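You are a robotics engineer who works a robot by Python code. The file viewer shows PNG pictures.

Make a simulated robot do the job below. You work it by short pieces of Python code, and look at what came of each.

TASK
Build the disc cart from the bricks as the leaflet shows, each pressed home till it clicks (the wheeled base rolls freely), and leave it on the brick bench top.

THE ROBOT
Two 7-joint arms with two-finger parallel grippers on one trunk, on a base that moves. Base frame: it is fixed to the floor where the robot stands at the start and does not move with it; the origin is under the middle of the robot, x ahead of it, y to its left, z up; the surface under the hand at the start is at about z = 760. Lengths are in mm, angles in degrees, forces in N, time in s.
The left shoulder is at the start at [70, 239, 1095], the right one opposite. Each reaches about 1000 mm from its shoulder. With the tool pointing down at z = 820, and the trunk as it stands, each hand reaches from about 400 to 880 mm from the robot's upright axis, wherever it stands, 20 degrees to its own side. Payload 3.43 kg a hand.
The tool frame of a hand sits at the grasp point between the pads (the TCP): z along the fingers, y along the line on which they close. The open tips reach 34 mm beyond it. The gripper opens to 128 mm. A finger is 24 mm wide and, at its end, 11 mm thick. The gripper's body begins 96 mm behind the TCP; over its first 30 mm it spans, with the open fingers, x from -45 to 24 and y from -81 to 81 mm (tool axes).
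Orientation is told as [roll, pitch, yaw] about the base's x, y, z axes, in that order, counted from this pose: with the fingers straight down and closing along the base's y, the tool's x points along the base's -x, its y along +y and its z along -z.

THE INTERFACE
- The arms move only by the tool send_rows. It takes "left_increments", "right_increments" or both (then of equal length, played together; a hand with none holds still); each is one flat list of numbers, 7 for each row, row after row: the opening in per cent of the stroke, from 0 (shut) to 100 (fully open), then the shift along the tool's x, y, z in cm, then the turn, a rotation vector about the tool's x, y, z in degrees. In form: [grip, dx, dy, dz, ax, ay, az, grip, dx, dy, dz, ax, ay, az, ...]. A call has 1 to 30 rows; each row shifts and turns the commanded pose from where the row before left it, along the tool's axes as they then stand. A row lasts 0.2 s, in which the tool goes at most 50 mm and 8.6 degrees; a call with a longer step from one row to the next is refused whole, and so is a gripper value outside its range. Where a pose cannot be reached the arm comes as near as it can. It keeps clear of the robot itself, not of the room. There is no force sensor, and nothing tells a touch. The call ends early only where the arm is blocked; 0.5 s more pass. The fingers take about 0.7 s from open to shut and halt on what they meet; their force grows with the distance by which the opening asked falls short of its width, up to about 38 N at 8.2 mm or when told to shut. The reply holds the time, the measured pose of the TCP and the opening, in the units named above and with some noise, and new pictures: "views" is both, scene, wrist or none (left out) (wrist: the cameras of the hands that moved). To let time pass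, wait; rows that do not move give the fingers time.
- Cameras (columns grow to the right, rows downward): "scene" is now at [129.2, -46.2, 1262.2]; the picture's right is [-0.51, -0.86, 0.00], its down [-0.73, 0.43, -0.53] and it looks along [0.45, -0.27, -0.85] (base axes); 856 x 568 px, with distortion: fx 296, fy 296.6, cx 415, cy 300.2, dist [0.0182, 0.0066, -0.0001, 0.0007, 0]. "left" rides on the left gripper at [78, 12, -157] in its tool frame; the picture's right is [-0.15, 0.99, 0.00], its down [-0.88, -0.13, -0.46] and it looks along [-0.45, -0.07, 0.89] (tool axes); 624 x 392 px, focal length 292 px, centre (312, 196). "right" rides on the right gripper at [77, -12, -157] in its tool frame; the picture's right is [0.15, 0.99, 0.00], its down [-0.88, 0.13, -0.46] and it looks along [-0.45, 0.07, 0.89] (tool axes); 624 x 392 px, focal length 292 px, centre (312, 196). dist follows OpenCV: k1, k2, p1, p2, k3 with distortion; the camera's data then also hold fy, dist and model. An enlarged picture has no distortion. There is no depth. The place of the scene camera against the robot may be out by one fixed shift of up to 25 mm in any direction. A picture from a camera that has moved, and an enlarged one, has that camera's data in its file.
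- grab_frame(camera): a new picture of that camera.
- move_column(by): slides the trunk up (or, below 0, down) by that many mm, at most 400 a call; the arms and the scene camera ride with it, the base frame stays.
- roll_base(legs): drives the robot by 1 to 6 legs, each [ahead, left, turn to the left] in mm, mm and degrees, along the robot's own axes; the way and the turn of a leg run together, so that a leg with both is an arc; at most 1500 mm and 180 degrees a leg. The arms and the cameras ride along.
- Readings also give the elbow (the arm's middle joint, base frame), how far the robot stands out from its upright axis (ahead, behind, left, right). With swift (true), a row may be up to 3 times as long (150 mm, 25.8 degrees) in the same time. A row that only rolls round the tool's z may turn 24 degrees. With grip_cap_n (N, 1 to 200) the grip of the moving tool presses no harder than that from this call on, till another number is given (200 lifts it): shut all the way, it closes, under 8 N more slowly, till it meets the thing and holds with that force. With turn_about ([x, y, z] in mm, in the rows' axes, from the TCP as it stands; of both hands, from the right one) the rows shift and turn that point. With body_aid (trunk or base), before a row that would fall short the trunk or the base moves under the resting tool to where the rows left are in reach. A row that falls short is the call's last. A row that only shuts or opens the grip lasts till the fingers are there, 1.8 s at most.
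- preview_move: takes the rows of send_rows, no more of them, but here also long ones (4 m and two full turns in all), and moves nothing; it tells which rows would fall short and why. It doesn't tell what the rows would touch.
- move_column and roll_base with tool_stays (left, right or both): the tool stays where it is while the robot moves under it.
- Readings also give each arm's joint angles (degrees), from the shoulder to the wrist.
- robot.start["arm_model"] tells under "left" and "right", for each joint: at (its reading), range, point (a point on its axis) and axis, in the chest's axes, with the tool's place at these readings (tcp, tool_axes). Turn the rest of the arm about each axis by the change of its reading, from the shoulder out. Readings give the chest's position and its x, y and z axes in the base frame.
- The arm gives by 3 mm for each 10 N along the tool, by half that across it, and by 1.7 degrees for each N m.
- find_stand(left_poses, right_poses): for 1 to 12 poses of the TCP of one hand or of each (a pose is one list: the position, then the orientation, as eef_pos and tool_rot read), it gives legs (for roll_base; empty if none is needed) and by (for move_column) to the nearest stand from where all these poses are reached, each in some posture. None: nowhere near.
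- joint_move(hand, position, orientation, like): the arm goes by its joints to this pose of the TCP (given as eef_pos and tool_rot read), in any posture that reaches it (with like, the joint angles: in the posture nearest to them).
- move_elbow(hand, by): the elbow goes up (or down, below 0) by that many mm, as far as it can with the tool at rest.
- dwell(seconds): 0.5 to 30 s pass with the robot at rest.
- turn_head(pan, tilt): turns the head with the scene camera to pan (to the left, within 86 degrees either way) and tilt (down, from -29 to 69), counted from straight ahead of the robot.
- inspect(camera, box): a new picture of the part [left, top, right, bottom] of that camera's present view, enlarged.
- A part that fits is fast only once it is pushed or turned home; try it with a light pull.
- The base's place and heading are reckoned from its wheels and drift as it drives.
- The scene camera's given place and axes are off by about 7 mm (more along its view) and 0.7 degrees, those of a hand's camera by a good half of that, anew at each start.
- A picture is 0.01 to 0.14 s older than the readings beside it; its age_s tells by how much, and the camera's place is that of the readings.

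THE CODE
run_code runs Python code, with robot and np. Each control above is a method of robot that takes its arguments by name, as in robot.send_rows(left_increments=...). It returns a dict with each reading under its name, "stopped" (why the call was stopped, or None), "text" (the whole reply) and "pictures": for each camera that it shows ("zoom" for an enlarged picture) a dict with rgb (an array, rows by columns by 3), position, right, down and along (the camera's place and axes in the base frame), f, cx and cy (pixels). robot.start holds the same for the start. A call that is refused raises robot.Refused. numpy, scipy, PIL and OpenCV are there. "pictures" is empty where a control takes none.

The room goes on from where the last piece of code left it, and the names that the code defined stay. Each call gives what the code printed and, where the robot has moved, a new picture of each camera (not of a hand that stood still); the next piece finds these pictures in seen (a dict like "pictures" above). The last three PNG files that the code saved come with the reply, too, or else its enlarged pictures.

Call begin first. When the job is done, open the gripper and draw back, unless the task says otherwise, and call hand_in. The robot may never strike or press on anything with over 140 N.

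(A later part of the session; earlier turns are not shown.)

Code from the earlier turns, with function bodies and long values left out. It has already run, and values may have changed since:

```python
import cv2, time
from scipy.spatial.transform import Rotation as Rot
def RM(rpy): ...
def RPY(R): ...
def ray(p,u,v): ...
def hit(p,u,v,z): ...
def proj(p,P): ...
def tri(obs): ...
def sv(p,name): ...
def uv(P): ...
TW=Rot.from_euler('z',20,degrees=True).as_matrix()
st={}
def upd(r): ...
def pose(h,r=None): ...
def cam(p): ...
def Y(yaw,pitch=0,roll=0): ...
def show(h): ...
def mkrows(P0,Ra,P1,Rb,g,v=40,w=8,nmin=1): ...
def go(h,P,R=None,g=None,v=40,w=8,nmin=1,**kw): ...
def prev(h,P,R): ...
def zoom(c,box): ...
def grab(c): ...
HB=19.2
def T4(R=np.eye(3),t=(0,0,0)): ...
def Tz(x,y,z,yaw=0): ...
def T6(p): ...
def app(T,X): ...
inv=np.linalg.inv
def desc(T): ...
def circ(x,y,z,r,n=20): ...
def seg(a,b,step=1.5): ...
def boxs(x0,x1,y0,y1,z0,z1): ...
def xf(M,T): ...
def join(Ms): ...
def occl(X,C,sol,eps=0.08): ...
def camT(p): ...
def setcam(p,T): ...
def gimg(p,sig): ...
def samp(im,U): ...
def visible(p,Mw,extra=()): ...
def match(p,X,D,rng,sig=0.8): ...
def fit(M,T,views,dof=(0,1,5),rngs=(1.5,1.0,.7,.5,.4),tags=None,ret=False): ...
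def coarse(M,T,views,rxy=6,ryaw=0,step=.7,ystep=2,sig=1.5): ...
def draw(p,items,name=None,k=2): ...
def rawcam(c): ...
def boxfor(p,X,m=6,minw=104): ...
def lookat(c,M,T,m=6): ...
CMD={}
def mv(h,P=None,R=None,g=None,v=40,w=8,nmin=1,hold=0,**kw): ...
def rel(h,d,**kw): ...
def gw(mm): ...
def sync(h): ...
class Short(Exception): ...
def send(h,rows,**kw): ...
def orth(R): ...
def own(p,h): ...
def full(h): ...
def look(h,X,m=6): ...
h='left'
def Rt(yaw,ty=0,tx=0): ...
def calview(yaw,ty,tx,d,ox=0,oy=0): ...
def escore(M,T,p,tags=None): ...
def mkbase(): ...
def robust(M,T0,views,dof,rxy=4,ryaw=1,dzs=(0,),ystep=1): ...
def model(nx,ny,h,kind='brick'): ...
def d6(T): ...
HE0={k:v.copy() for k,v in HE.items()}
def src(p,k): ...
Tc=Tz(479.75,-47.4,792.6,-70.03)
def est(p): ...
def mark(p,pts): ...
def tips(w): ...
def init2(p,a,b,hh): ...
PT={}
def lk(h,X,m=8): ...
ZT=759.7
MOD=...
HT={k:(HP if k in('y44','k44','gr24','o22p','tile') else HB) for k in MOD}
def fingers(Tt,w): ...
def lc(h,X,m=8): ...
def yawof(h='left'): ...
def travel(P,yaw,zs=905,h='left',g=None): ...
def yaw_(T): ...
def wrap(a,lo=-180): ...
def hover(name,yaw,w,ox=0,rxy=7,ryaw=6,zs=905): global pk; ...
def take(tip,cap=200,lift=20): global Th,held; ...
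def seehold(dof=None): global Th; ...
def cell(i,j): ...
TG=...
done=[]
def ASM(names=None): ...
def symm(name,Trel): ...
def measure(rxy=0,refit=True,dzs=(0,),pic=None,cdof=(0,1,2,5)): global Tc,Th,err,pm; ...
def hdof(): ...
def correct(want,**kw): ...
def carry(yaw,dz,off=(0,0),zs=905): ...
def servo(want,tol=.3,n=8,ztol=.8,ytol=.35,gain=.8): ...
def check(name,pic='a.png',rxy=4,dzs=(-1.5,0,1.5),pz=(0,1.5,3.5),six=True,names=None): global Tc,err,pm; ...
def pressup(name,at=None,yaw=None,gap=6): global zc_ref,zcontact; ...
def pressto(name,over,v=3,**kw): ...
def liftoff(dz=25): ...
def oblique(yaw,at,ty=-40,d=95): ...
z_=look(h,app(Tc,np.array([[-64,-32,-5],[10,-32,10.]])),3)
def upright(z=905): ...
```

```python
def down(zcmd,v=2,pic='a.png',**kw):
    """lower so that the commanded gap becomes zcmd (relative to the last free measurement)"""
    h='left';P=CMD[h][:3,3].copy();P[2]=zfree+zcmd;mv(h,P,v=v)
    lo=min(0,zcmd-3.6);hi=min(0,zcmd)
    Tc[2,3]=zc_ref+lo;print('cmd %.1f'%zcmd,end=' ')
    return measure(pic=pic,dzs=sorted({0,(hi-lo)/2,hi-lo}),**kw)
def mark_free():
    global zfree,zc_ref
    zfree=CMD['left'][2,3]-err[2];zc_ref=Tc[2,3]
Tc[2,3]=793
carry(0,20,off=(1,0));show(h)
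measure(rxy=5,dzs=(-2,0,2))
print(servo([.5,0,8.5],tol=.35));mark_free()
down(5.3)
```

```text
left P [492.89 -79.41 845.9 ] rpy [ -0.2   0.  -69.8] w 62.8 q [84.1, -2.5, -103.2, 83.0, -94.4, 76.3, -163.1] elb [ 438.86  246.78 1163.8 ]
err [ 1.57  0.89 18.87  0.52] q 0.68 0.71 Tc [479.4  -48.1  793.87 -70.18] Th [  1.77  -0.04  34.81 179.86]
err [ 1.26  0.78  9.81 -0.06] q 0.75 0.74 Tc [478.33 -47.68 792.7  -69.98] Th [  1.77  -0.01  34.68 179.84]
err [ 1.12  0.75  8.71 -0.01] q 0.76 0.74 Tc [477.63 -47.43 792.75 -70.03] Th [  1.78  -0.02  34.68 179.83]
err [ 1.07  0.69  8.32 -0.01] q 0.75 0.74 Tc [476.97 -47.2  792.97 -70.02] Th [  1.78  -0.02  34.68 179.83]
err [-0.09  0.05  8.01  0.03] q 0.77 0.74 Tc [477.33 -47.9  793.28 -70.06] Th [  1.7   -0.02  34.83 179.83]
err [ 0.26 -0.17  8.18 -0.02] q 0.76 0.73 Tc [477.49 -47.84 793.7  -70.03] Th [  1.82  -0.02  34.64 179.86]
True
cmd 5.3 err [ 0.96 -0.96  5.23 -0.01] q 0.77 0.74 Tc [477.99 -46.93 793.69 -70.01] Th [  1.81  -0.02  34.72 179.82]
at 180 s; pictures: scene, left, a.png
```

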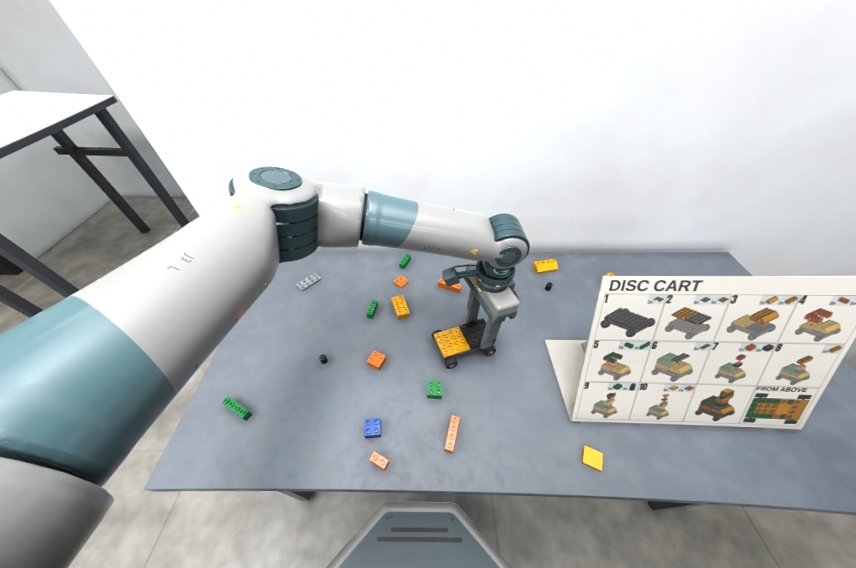

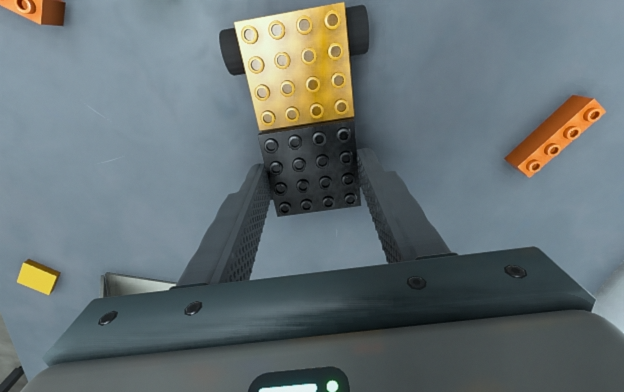

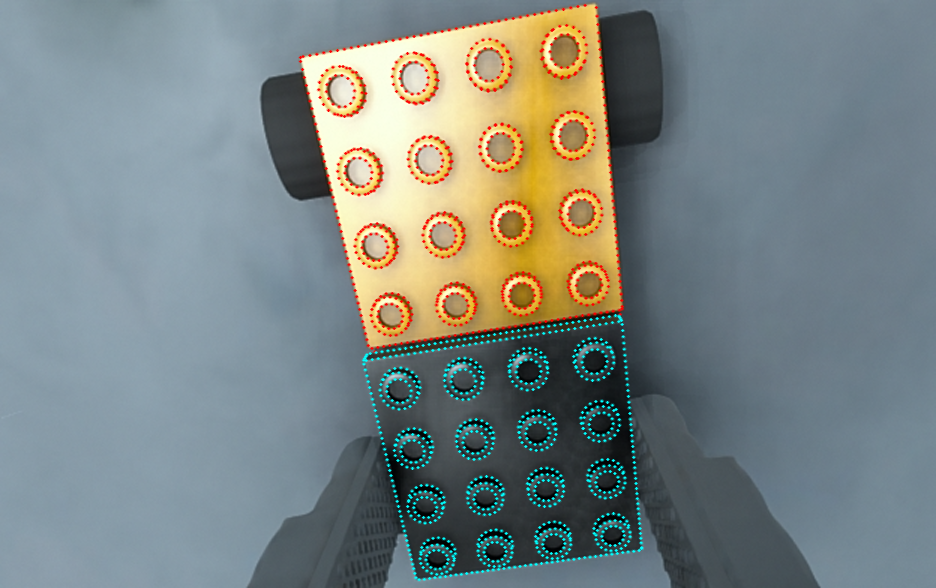

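```python
print(servo([.15,0,5.3],tol=.35,ztol=1));mark_free()
down(3.5);down(1.5)
if max(abs(err[:2]))<.4:
    down(-4);down(-9)
```

```text
err [ 0.08  0.15  5.08 -0.03] q 0.76 0.69 Tc [477.73 -47.25 793.93 -70.  ] Th [  1.82  -0.02  34.68 179.83]
True
cmd 3.5 err [-0.09  0.25  4.16 -0.02] q 0.77 0.72 Tc [477.75 -47.52 793.21 -70.02] Th [  1.74  -0.01  34.74 179.84]
cmd 1.5 err [ 0.22 -0.12  2.92 -0.03] q 0.77 0.70 Tc [477.99 -47.15 792.35 -70.04] Th [  1.7   -0.03  34.85 179.86]
cmd -4.0 err [ 0.3  -0.13  2.4  -0.02] q 0.79 0.69 Tc [478.06 -47.17 787.18 -70.03] Th [  1.63  -0.03  35.03 179.85]
cmd -9.0 err [ 0.33 -0.14  2.19 -0.02] q 0.78 0.68 Tc [478.04 -47.24 782.35 -70.02] Th [  1.61  -0.03  35.07 179.84]
at 183 s; pictures: scene, a.png
```

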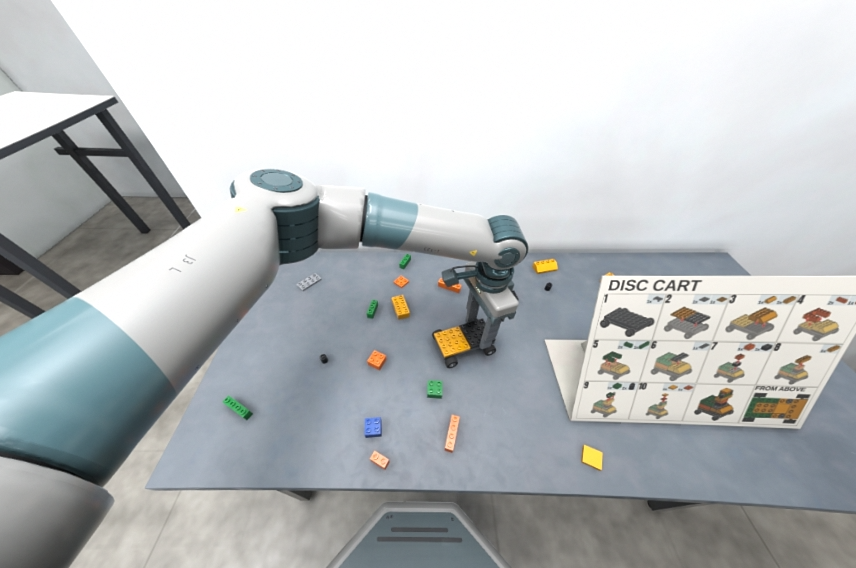

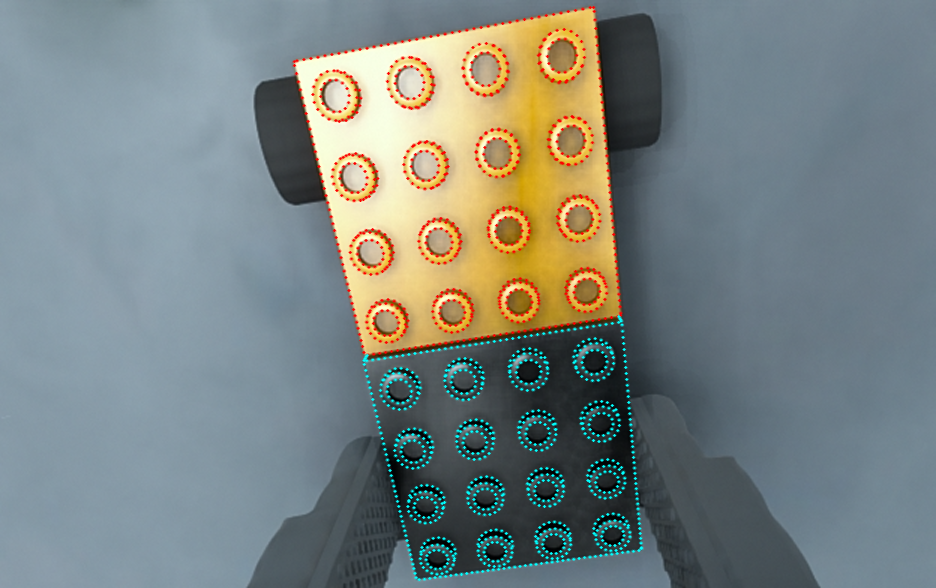

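```python
def release(w,z=1.0,up=25):
    global held
    h='left';P=CMD[h][:3,3].copy();P[2]=zfree+z;mv(h,P,v=3);mv(h,g=gw(w),hold=3);rel(h,[0,0,6],v=3);rel(h,[0,0,up-6],v=10);Tc[2,3]=zc_ref;held=None
release(78,z=1.5)
check('k44')
pressup('k44')
for ov in(8,16,20,24):
    e=pressto('k44',ov,v=4)
    if e[2]<.8 and ov>=20: break
liftoff();check('k44')
```

```text
k44 off [-0.13 -0.02  3.1   0.16  0.25  0.07] q 0.72 0.70 Tc [478.02 -46.62 793.49 -70.02]
over 8 eef dz 1.5 k44 off [-0.28  0.24  3.62  1.01  0.02  0.36] q 0.74 0.66 Tc [478.21 -46.58 782.25 -69.94]
over 16 eef dz -1.8 k44 off [-0.13  0.19  0.4   0.89  0.    0.31] q 0.74 0.65 Tc [478.21 -46.61 777.33 -69.92]
over 20 eef dz -1.8 k44 off [-0.13  0.19  0.34  0.93  0.05  0.32] q 0.74 0.63 Tc [478.27 -46.59 773.33 -69.92]
k44 off [-0.18  0.12  0.1   0.54  0.38  0.21] q 0.70 0.66 Tc [478.41 -47.92 793.73 -69.94]
at 194 s; pictures: scene, left, a.png
```

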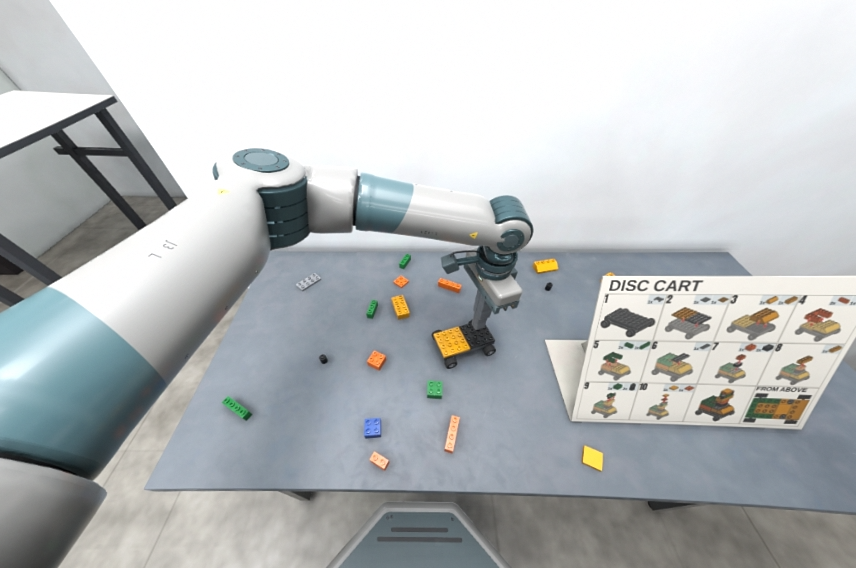

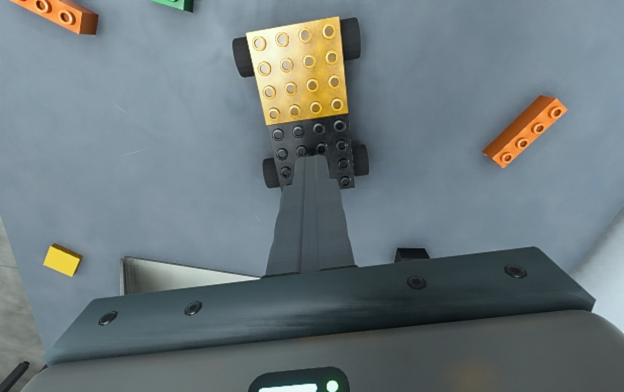

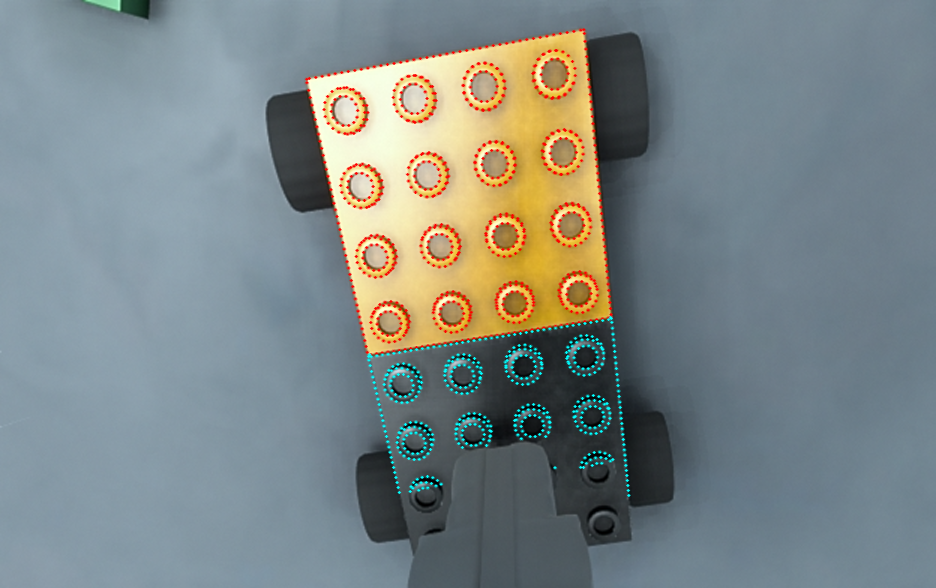

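```python
done.append('k44')
_take=take
def take(tip,cap=200,lift=20):
    Tf=pk['Tf'];T=pk['T']
    if pk['name'][0]!='r' and abs(Tf[2,3]-T[2,3])<3:
        T=Tf.copy();pk['dz']=.5*(pk['dz']+ZT-Tf[2,3]);T[2,3]=ZT;pk['T']=T
    return _take(tip,cap,lift)
hover('y24a',104,78)
p=take(4)
Tc[2,3]=793
carry(0,16)
measure(rxy=5,dzs=(-2,0,2),pic='a.png')
```

```text
far [590.59 107.39 759.7   18.19] 0.46
near [589.7  107.24 759.7   18.6 ] 0.7 free z [589.74 106.57 761.52  18.51] 0.97 est z shift -1.31
width 63.0 62.7
expected [  0.    0.   38.  180.    0.  -89.9] 
held [  0.78   0.02  36.94 180.     0.   -90.07] 0.9 
6dof [  0.83   0.11  37.01 179.76  -0.27 -90.15] 0.89
err [ 0.45 -0.97 14.28  0.36] q 0.75 0.79 Tc [479.01 -47.08 794.85 -69.96] Th [  0.85   0.04  36.82 -90.09]
at 217 s; pictures: scene, left, a.png
```

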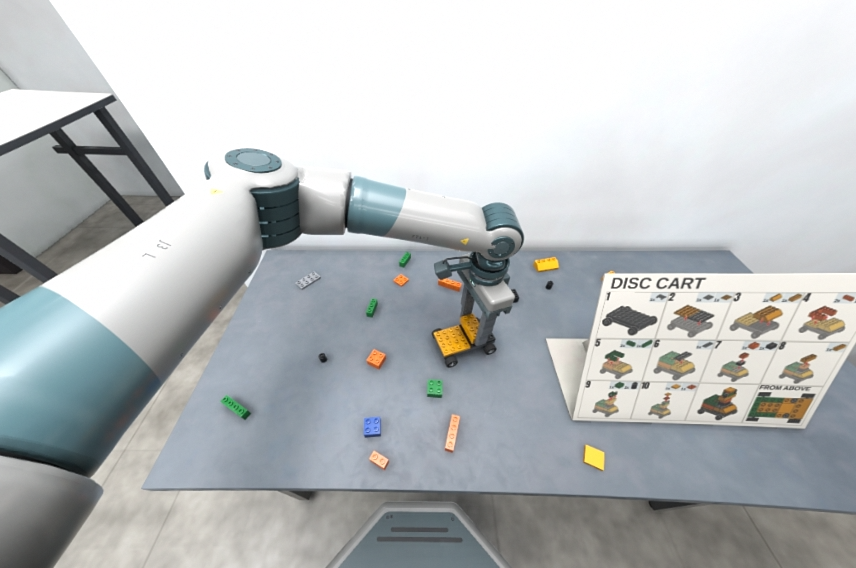

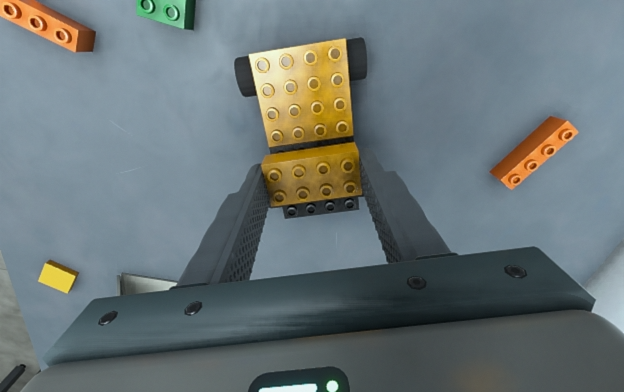

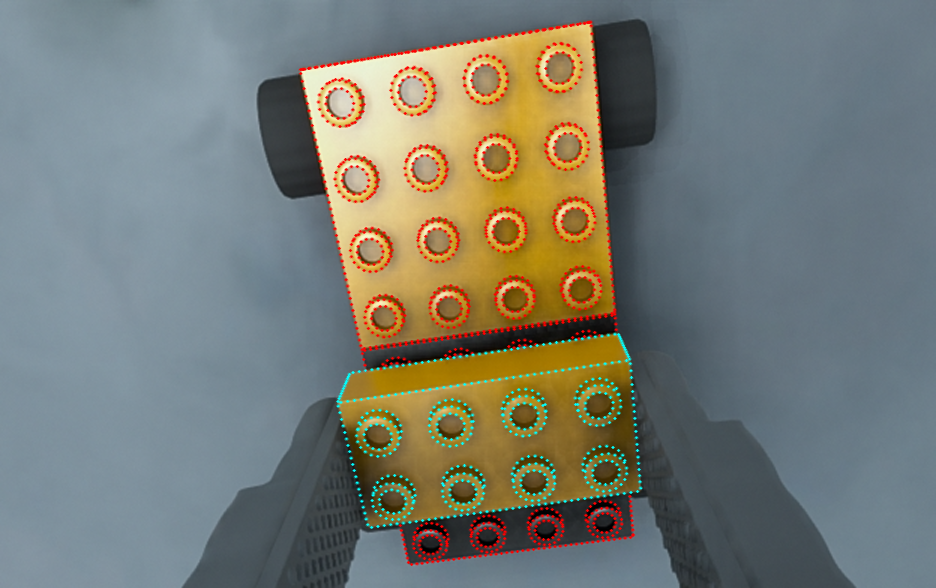

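```python
def seat(maxover=12,want=(0,0),tries=3,steps=None,pic='a.png'):
    for t in range(tries):
        ok=servo([*want,5.6],tol=.35,ztol=.9);mark_free()
        down(3.4,pic=None);down(1.2,pic=None)
        if max(abs(err[:2]))<.55 and err[2]<4.0: break
        print('not started, lifting');down(6,pic=pic)
    else: return False
    for zc in steps or (-4,-8,-maxover):
        down(zc,pic=pic)
        if max(abs(err[:2]))>.9: print('slid');return False
    return err[2]<1
print(seat())
```

```text
err [ 0.84 -0.06  6.82 -0.13] q 0.77 0.83 Tc [479.02 -46.18 793.6  -69.96] Th [  0.86   0.03  36.84 -90.11]
err [-0.19  0.28  5.32 -0.14] q 0.75 0.82 Tc [478.93 -46.61 794.11 -69.95] Th [  0.84   0.03  36.86 -90.11]
cmd 3.4 err [ 0.08 -0.02  3.73 -0.33] q 0.73 0.82 Tc [479.02 -46.32 793.76 -69.76] Th [  0.82   0.03  36.87 -90.11]
cmd 1.2 err [-0.   -0.03  3.62 -0.16] q 0.74 0.84 Tc [479.06 -46.37 791.68 -69.81] Th [  0.84   0.03  36.88 -90.13]
cmd -4.0 err [ 0.03 -0.03  2.91 -0.15] q 0.74 0.83 Tc [479.03 -46.45 787.13 -69.82] Th [  0.8    0.04  36.93 -90.13]
cmd -8.0 err [-0.02 -0.    0.74 -0.18] q 0.81 0.78 Tc [479.12 -46.58 785.4  -69.85] Th [  0.83   0.03  36.82 -90.08]
cmd -12.0 err [ 0.07 -0.02 -0.05 -0.18] q 0.80 0.79 Tc [478.94 -46.64 782.03 -69.82] Th [  0.74   0.02  36.99 -90.1 ]
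True
at 222 s; pictures: scene, left, a.png
```

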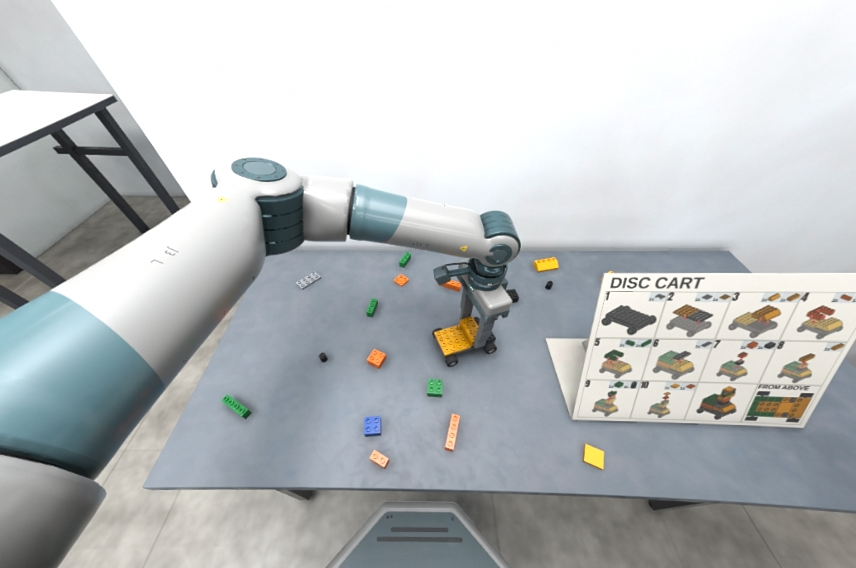

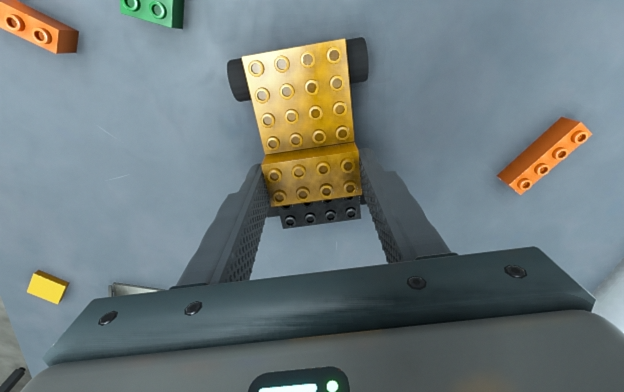

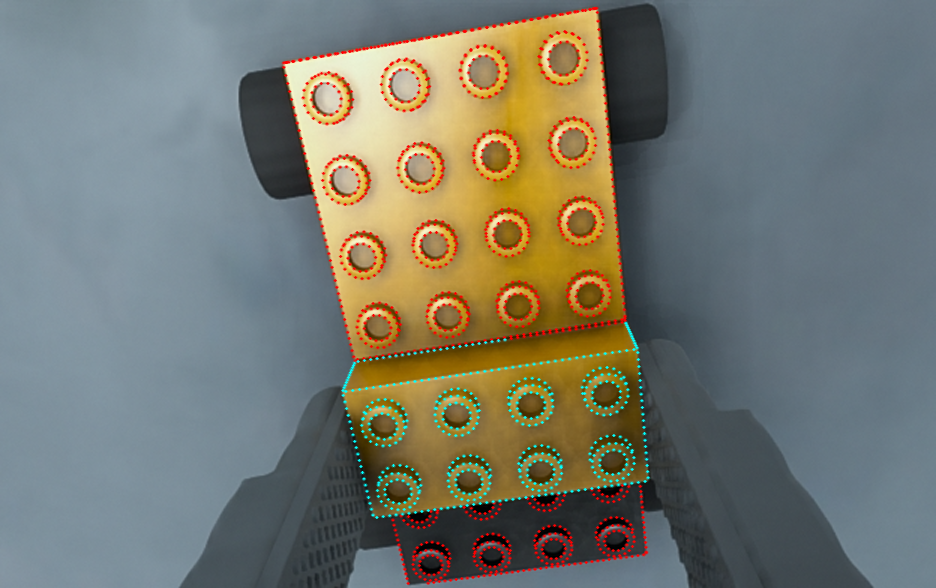

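```python
release(78,z=0,up=30);check('y24a',pic=None);done.append('y24a')
travel([560,20,960],30,zs=960)
def rp():
    x,y,a=st['robot x, y, heading'];P=TW@[x,y,0];return np.array([P[0],P[1],a+20])
def drive(u,v,hd,stay='left'):
    a=rp();d=np.array([u,v])-a[:2];th=np.radians(a[2]);loc=np.array([[np.cos(th),np.sin(th)],[-np.sin(th),np.cos(th)]])@d
    legs=[]
    if np.linalg.norm(loc)>3: legs.append([float(loc[0]),float(loc[1]),0.])
    if abs(hd-a[2])>1: legs.append([0.,0.,float(hd-a[2])])
    r=upd(robot.roll_base(legs=legs,**({'tool_stays':stay} if stay else {})))
    print([l for l in r['text'].split('\n') if not l.startswith(('left_','right_','time','chest','trunk','head'))],rp())
    resync('left');resync('right')
def resync(h):
    upd(robot.dwell(seconds=.5));P,R=pose(h);P2=(camT(grab(h))@inv(HE0[h]))[:3,3];CMD[h]=T4(R,(P+P2)/2)
drive(-20,-130,-28);show('left')
upd(robot.turn_head(pan=15,tilt=48));
```

```text
y24a off [ 0.16  0.23  0.18  0.63 -0.66  0.1 ] q 0.77 0.88 Tc [478.66 -46.53 794.72 -69.95]
['robot x, y, heading: [-61.2, -113.9, -47.4]', 'stands out: [508.0, 299.0, 725.0, 688.0]'] [ -18.55 -127.96  -27.4 ]
left P [559.07  28.21 960.3 ] rpy [-0.2  0.1 30.6] w 77.5 q [101.7, 76.5, -105.3, 127.5, -90.3, 85.0, -71.2] elb [ 458.29  351.01 1223.8 ]
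at 241 s; pictures: scene, right, left, 335_zoom.png
```

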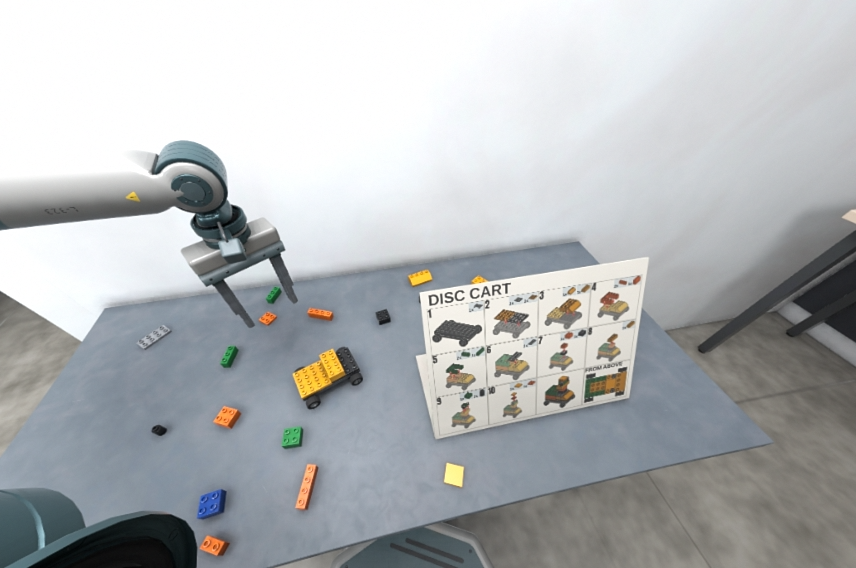

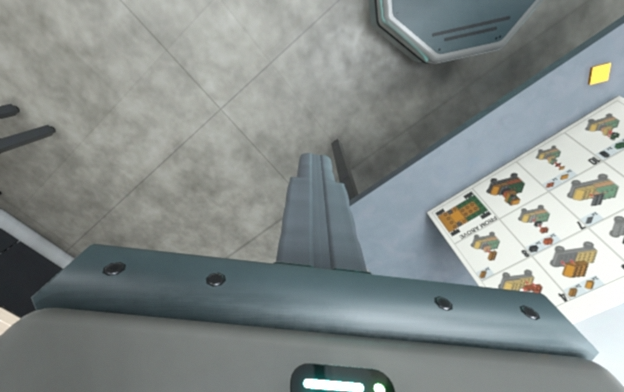

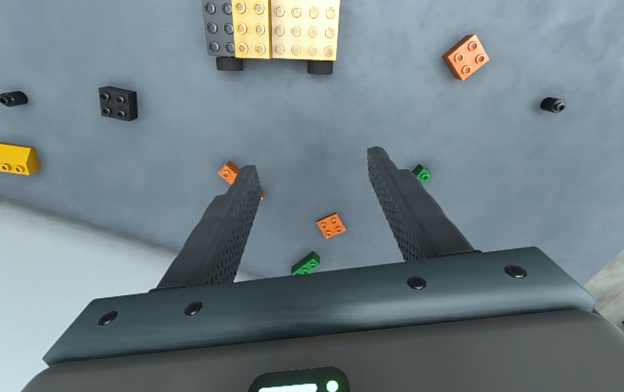

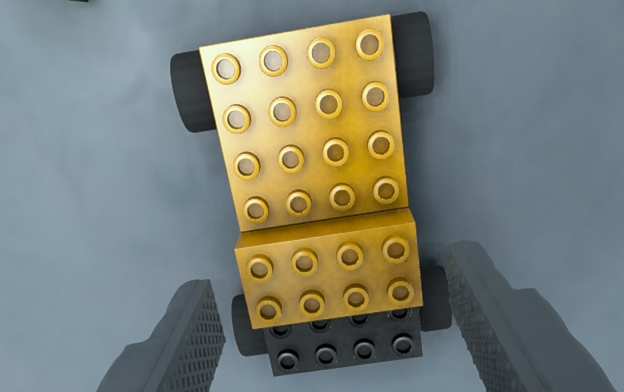

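```python
print(prev('left',[700,-250,930],Y(0)));print(prev('left',[755,-320,800],Y(0)))
travel([700,-250,930],0,zs=930,g=100);show('left')
f2=lc(h,np.array([[600,-700,760],[900,200,760],[500,0,760.]]));sv(cv2.resize(f2['rgb'],None,fx=2,fy=2,interpolation=cv2.INTER_CUBIC),'a.png')
```

```text
every row is in reach
every row is in reach
left P [ 698.64 -248.54  931.9 ] rpy [0.3 0.  0. ] w 127.9 q [93.2, 34.1, -102.4, 82.9, -86.3, 79.9, -104.2] elb [ 582.48   65.04 1225.7 ]
at 244 s; pictures: scene, left, a.png
```

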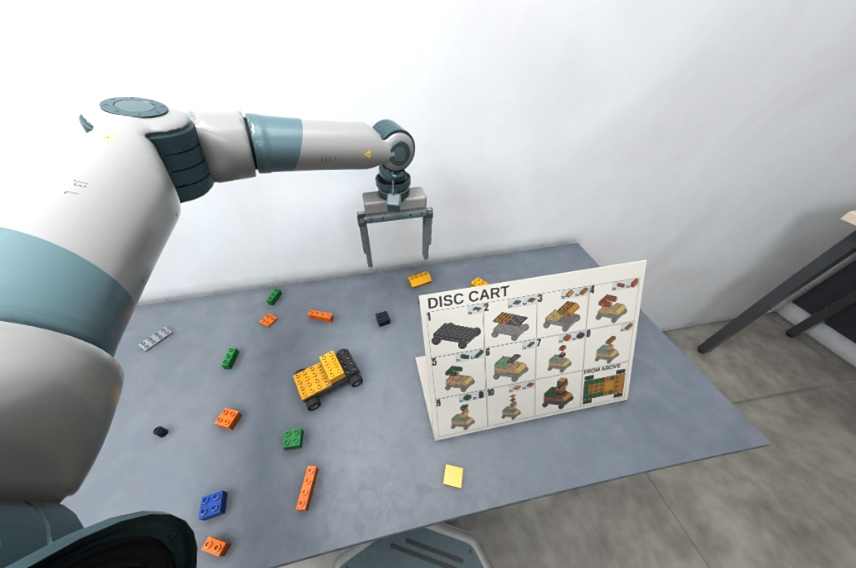

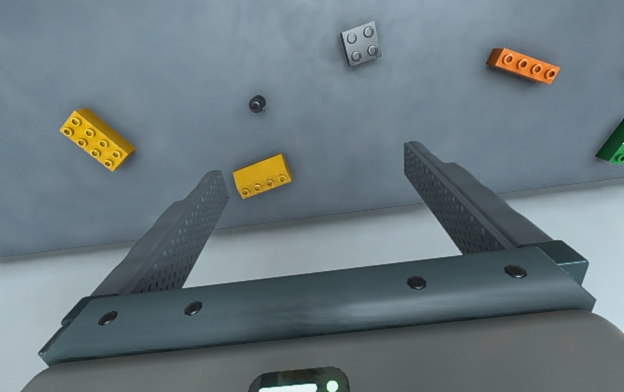

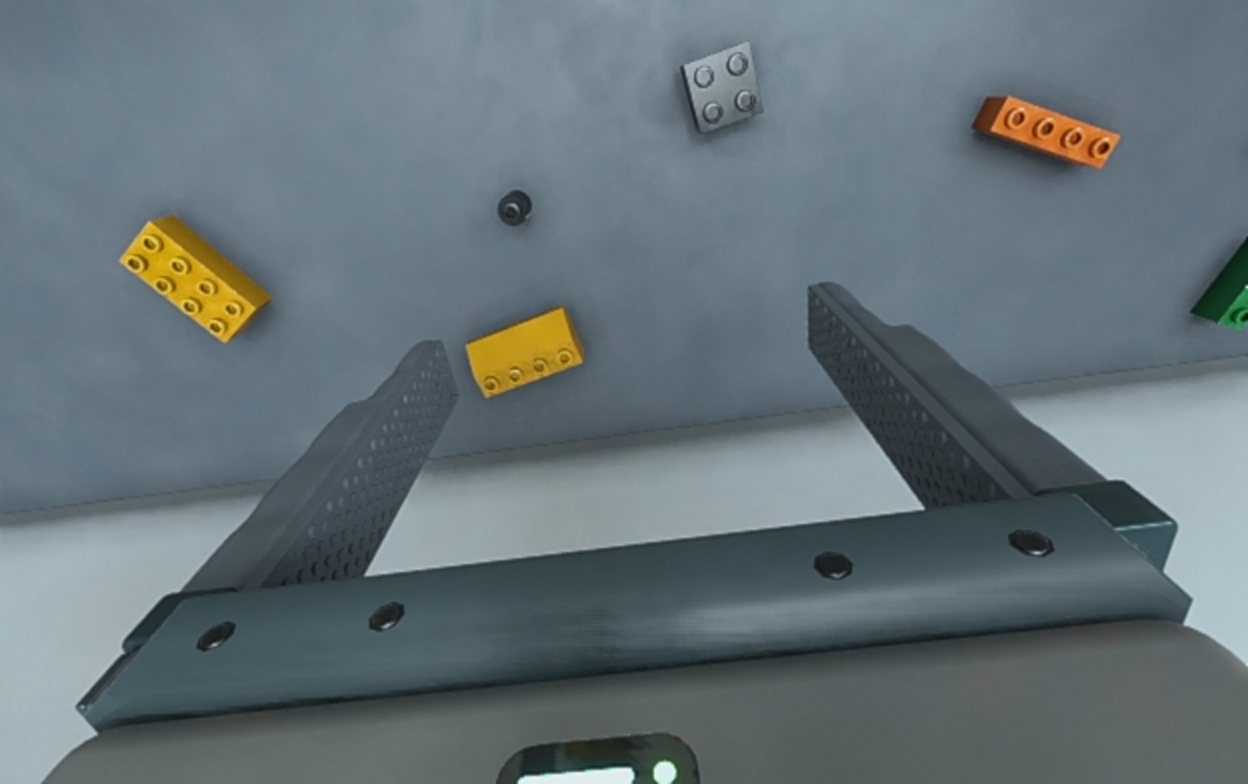

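```python
print('edge',hit(f2,312,217,ZT),hit(f2,560,190,ZT),hit(f2,20,256,ZT))
A=hit(f2,245.5,192,ZT+23);B=hit(f2,282.5,179,ZT+23);d=(B-A)/np.linalg.norm(B-A);n_=np.array([-d[1],d[0],0]);print(A,B,n_)
PT['slope']=Tz(*((A+B)/2+8*n_)[:2],ZT,np.degrees(np.arctan2(n_[1],n_[0])))
PT['y24b']=init2(f2,(72,126.5),(113,159),HB+4)
PT['k22']=init2(f2,(354,47),(370.5,41),HB+4)
PT['o14a']=init2(f2,(508.5,59),(551.5,74),HB+4)
PT['r1']=Tz(*hit(f2,256,105.5,ZT+23)[:2],ZT,0)
for k in('slope','y24b','k22','o14a','r1'): print(k,desc(PT[k])[[0,1,5]])
print(prev('left',[*PT['y24b'][:2,3],800],Y(-35)))
```

```text
edge [ 819.34 -267.43  759.7 ] [827.92  49.27 759.7 ] [ 819.84 -683.95  759.7 ]
[ 759.65 -337.56  782.7 ] [ 749.88 -291.42  782.7 ] [-0.98 -0.21  0.  ]
slope [ 746.93 -316.15 -168.04]
y24b [ 677.48 -484.74   32.71]
k22 [ 625.81 -191.01   99.75]
o14a [669.45 -31.24  65.43]
r1 [ 665.38 -302.22    0.  ]
every row is in reach
at 244 s; pictures: scene
```

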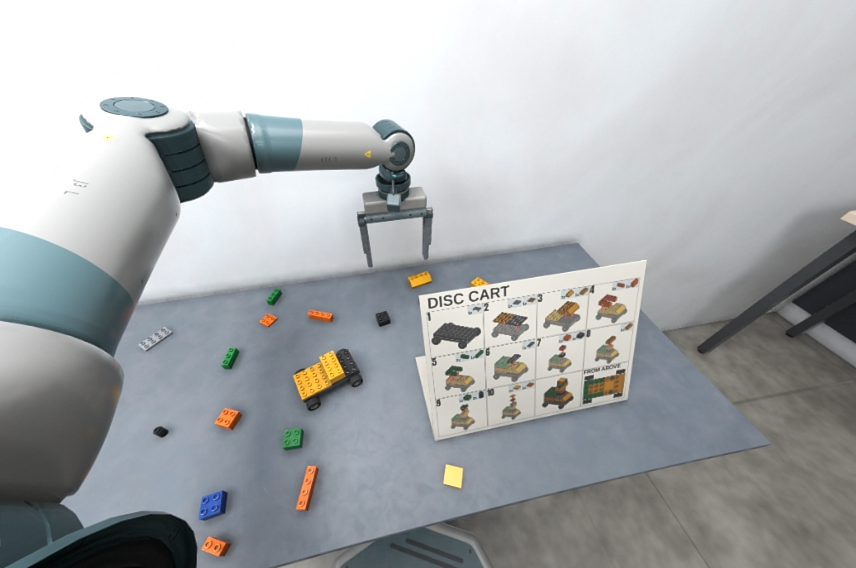

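```python
TILT=0.
def Y0(yaw,pitch=0,roll=0): return RM([roll,pitch,yaw])
def Y(yaw): return Y0(yaw)@Rot.from_euler('y',TILT,degrees=True).as_matrix()
def Rt(yaw,ty=0,tx=0): return Y0(yaw)@Rot.from_euler('y',ty,degrees=True).as_matrix()@Rot.from_euler('x',tx,degrees=True).as_matrix()
def tcp_for(T,yaw,ox,tipz):
    c_=T[:3,3]-Y0(yaw)@[ox,0,0];c_[2]=tipz;return c_-Y(yaw)@[0,0,34]
def hover(name,yaw,w,ox=0,rxy=7,ryaw=6,zs=905):
    global pk
    h='left';M=MOD[name];T=PT[name];rd=name[0]=='r';dy=wrap(yaw-yaw_(T));dy=round(dy/90)*90 if not rd else dy
    yw=lambda T:yaw+wrap(yaw_(T)+dy-yaw)
    dof=(0,1,5) if not rd else (0,1)
    if rd: ryaw=0
    travel(tcp_for(T,yw(T),ox,ZT+55),yw(T),zs,g=gw(max(w,60)))
    p=lc(h,app(T,M['X']),8+rxy);T,q=robust(M,T,[p],dof,rxy=rxy,ryaw=ryaw,ystep=2,dzs=(0,1.5));T[2,3]=ZT;print('far',desc(T)[[0,1,5]],round(q,2))
    if q<.4: draw(p,[(M,T)],'a.png',k=1);raise Exception('poor fit')
    mv(h,tcp_for(T,yw(T),ox,ZT+HT[name]+12),Y(yw(T)),g=gw(w),v=15,hold=1)
    p=lc(h,app(T,M['X']),8);dz=est(p)[2,3]-p['cmd'][2,3];T[2,3]=ZT-dz
    T,q=robust(M,T,[p],dof,rxy=3,ryaw=min(2,ryaw));Tf,qf=fit(M,T,[p],dof=dof+(2,),rngs=(.6,.4,.3))
    print('near',desc(T)[[0,1,2,5]],round(q,2),'free z',desc(Tf)[[0,1,2,5]],round(qf,2))
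    if not rd and abs(Tf[2,3]-T[2,3])<2.5: T[:3,3]=.7*Tf[:3,3]+.3*T[:3,3]
    PT[name]=T.copy();PT[name][2,3]=ZT;pk=dict(name=name,yaw=yw(T),ox=ox,p=p,T=T)
    draw(p,[(M,T)],'a.png',k=1)
def take(tip,cap=200,lift=20):
    global Th,held
    h='left';name=pk['name'];T=pk['T'];R=Y(pk['yaw'])
    P=tcp_for(T,pk['yaw'],pk['ox'],T[2,3]+tip)
    mv(h,P+[0,0,4],R,v=8);mv(h,P,v=2)
    mv(h,g=0,hold=5,grip_cap_n=15);w1=st['left_width'];mv(h,g=0,hold=2,grip_cap_n=cap);print('width',w1,st['left_width'])
    Th=inv(T4(R,P))@T;held=name
    rel(h,[0,0,lift],v=8)
    return seehold()
TILT=-10
hover('slope',12,80);show('left')
```

```text
far [ 748.74 -315.27 -167.12] 0.83
near [ 748.82 -316.73  759.19 -166.96] 0.83 free z [ 748.98 -316.72  758.92 -166.96] 0.83
left P [ 740.82 -316.19  825.7 ] rpy [  0.3 -10.2  12.6] w 80.4 q [85.9, 21.2, -108.1, 66.7, -96.6, 70.2, -90.8] elb [ 572.6   -30.61 1168.2 ]
at 247 s; pictures: scene, left, a.png
```

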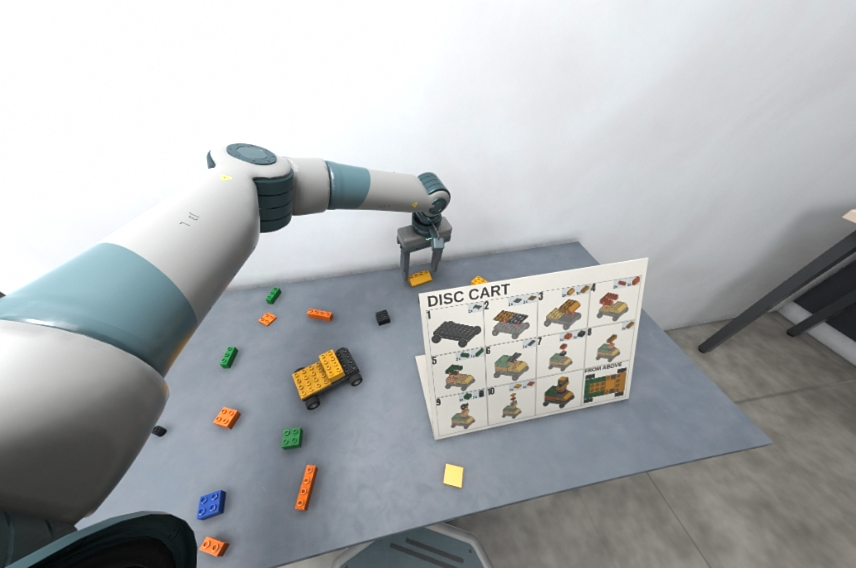

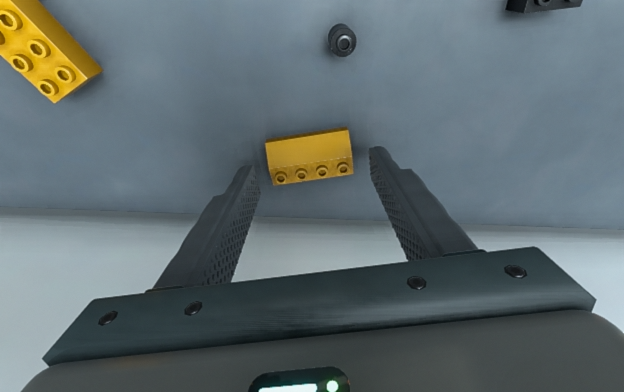

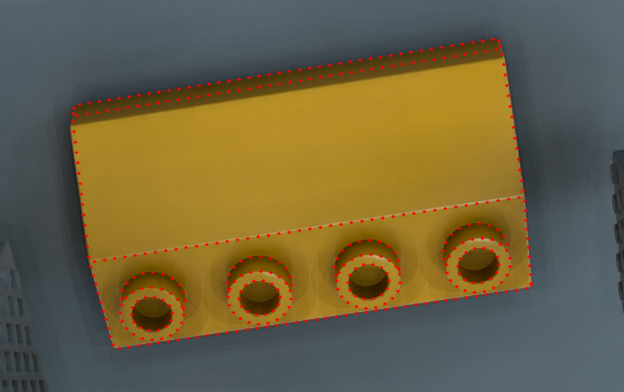

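```python
SLIP=6.4;MOD['slope']=model(2,4,HB,'slope')
p=take(4.5)
travel([640,-120,905],40)
Tc[2,3]=793
carry(180,32,off=(3,0));show(h)
measure(rxy=12,dzs=(-2,0,2),pic='a.png')
```

```text
width 62.9 62.4
expected [  0.78   0.    38.43 180.    10.     0.  ] 
held [  2.95   0.08  37.11 179.98  10.    -0.13] 0.89 
6dof [   3.02    0.01   37.33 -179.82   10.8    -0.04] 0.94
left P [498.97 -99.65 868.1 ] rpy [ -0.3 -10.2 109.9] w 62.4 q [89.9, 49.7, -109.9, 125.3, -96.4, 82.4, 33.6] elb [ 560.93  182.45 1204.1 ]
err [ 3.71 -1.23 32.84  0.  ] q 0.73 0.72 Tc [479.75 -45.25 792.04 -69.98] Th [ 2.98  0.08 37.23 -0.18]
at 260 s; pictures: scene, left, a.png
```

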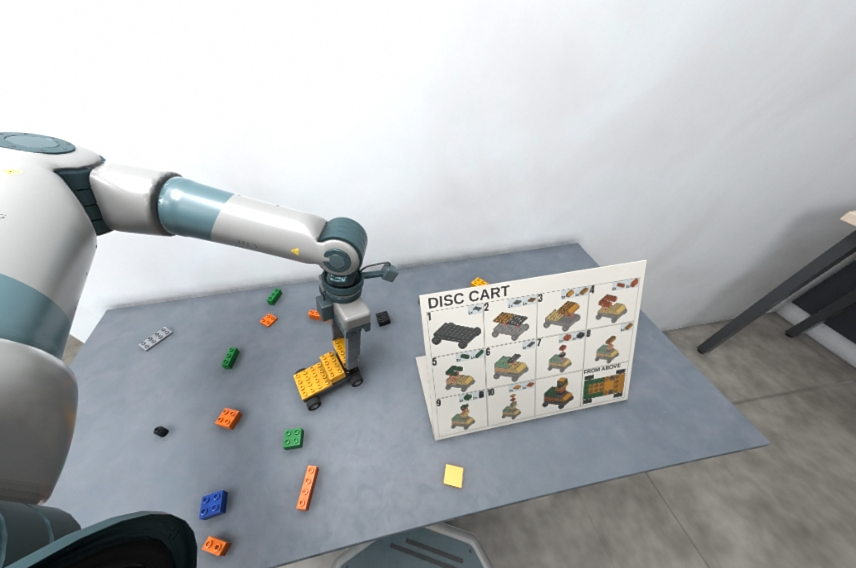

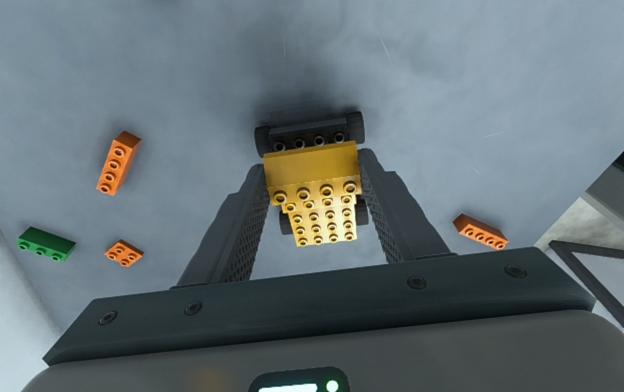

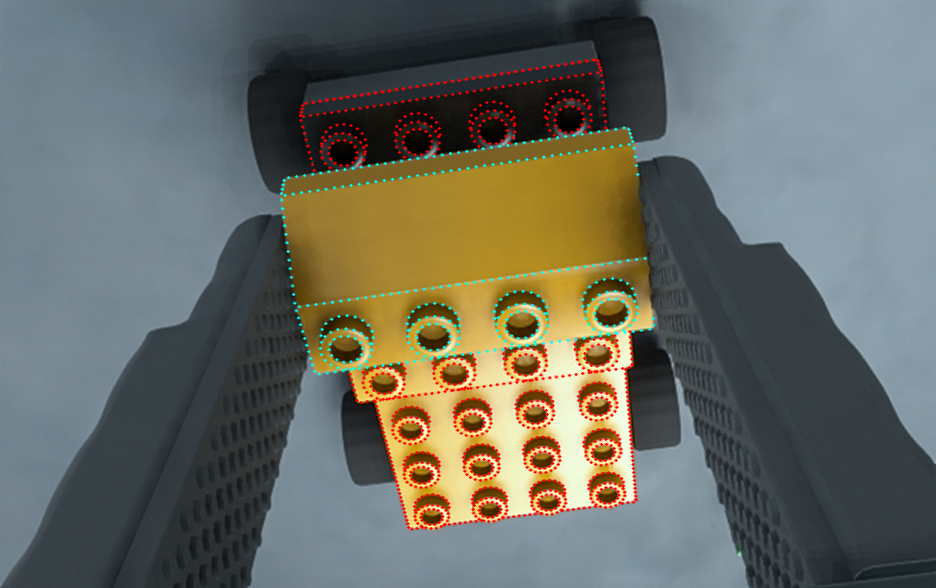

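```python
correct([2.5,0,22]);measure()
correct([2,0,10]);measure()
correct([1,0,6.5]);measure()
print(seat(want=(.15,0)))
```

```text
err [ 2.78 -2.07 22.9  -0.  ] q 0.78 0.71 Tc [481.67 -44.58 791.63 -69.98] Th [ 3.21  0.1  36.7  -0.17]
err [ 0.29  0.58 10.45  0.03] q 0.79 0.65 Tc [481.7  -46.49 791.27 -69.98] Th [ 3.28  0.08 36.59 -0.19]
err [ 1.12  0.18  5.79 -0.01] q 0.78 0.67 Tc [481.48 -46.43 791.94 -70.  ] Th [ 3.26  0.1  36.64 -0.13]
err [ 0.94  0.33  6.01 -0.  ] q 0.79 0.67 Tc [481.09 -46.   791.57 -70.01] Th [ 3.26  0.1  36.64 -0.15]
err [-0.27  0.49  5.48  0.03] q 0.80 0.67 Tc [480.86 -46.64 791.8  -70.  ] Th [ 3.27  0.11 36.61 -0.18]
err [-0.01  0.02  5.69  0.04] q 0.79 0.66 Tc [480.98 -46.69 791.69 -70.01] Th [ 3.28  0.1  36.6  -0.19]
cmd 3.4 err [ 0.1  -0.04  3.56  0.14] q 0.80 0.65 Tc [480.99 -46.52 791.47 -70.1 ] Th [ 3.25  0.11 36.67 -0.17]
cmd 1.2 err [ 0.07 -0.04  3.33  0.09] q 0.79 0.68 Tc [480.99 -46.56 789.48 -70.1 ] Th [ 3.25  0.11 36.69 -0.13]
cmd -4.0 err [ 0.12 -0.04  2.8   0.1 ] q 0.80 0.68 Tc [481.16 -46.51 784.81 -70.14] Th [ 3.25  0.1  36.69 -0.13]
cmd -8.0 err [-0.04 -0.02  0.07  0.2 ] q 0.82 0.71 Tc [481.15 -46.57 783.35 -70.11] Th [ 3.11  0.08 36.9  -0.27]
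cmd -12.0 err [-0.29  0.12 -0.54  0.  ] q 0.79 0.70 Tc [480.94 -46.83 780.08 -70.  ] Th [ 3.08  0.   36.78 -0.03]
True
at 269 s; pictures: scene, left, a.png
```

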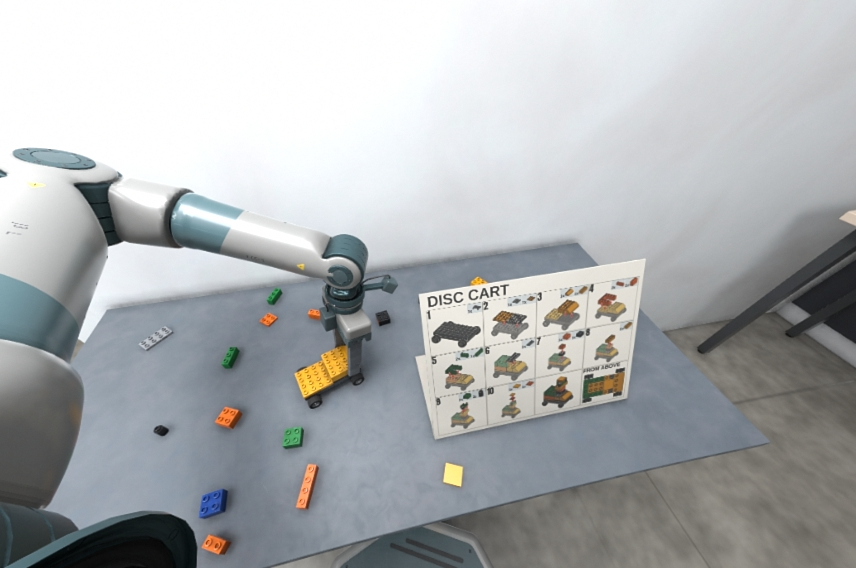

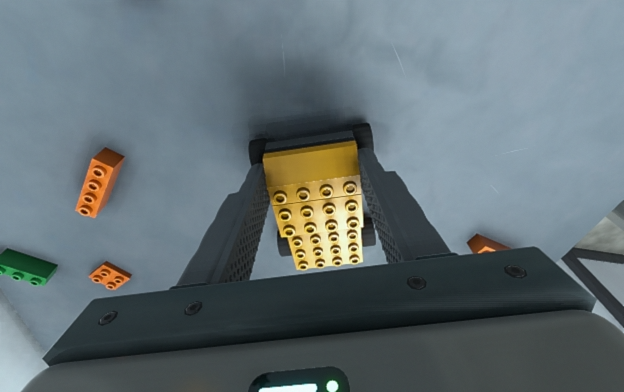

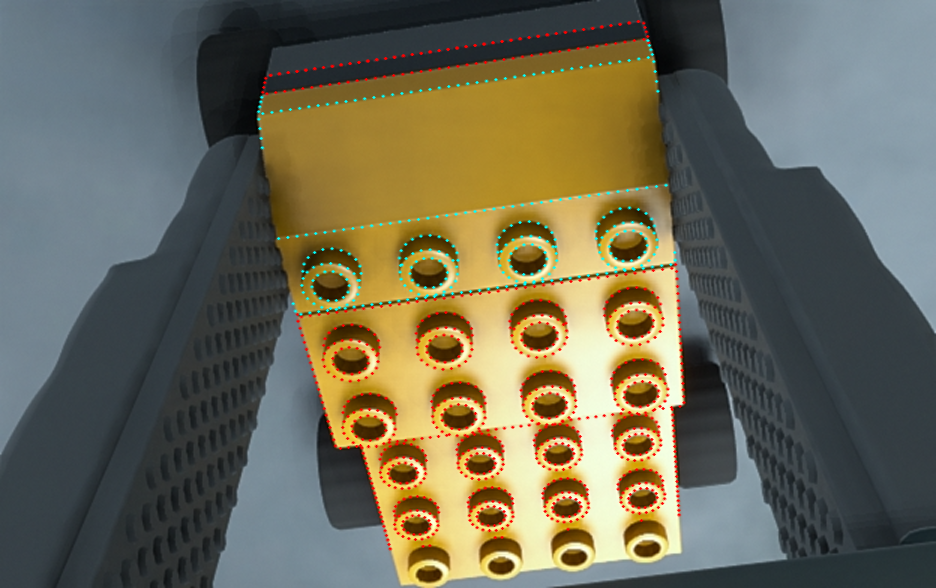

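```python
release(78,z=0,up=35);check('slope',pic=None);done.append('slope')
TILT=0
hover('o14a',65,34)
p=take(7)
Tc[2,3]=792
carry(180,30,off=(-3,0))
measure(rxy=5,dzs=(-2,0,2),pic='a.png')
```

```text
slope off [-0.15  0.14 -0.8   0.25 -0.86 -0.1 ] q 0.77 0.71 Tc [480.89 -48.34 792.14 -69.99]
far [669.45 -27.91  65.32] 0.79
near [669.73 -27.07 760.85  65.31] 0.84 free z [669.69 -27.13 761.03  65.31] 0.85
width 14.8 14.6
expected [   0.    0.   41. -180.    0. -180.] 
held [   0.89    0.12   42.16 -180.      0.    179.68] 0.9 
6dof [   0.91    0.2    42.15 -179.76   -0.07  179.66] 0.91
err [-1.5  -1.68 29.33  0.1 ] q 0.67 0.64 Tc [482.04 -46.08 792.5  -69.92] Th [  0.85   0.06  42.32 179.72]
at 289 s; pictures: scene, left, a.png
```

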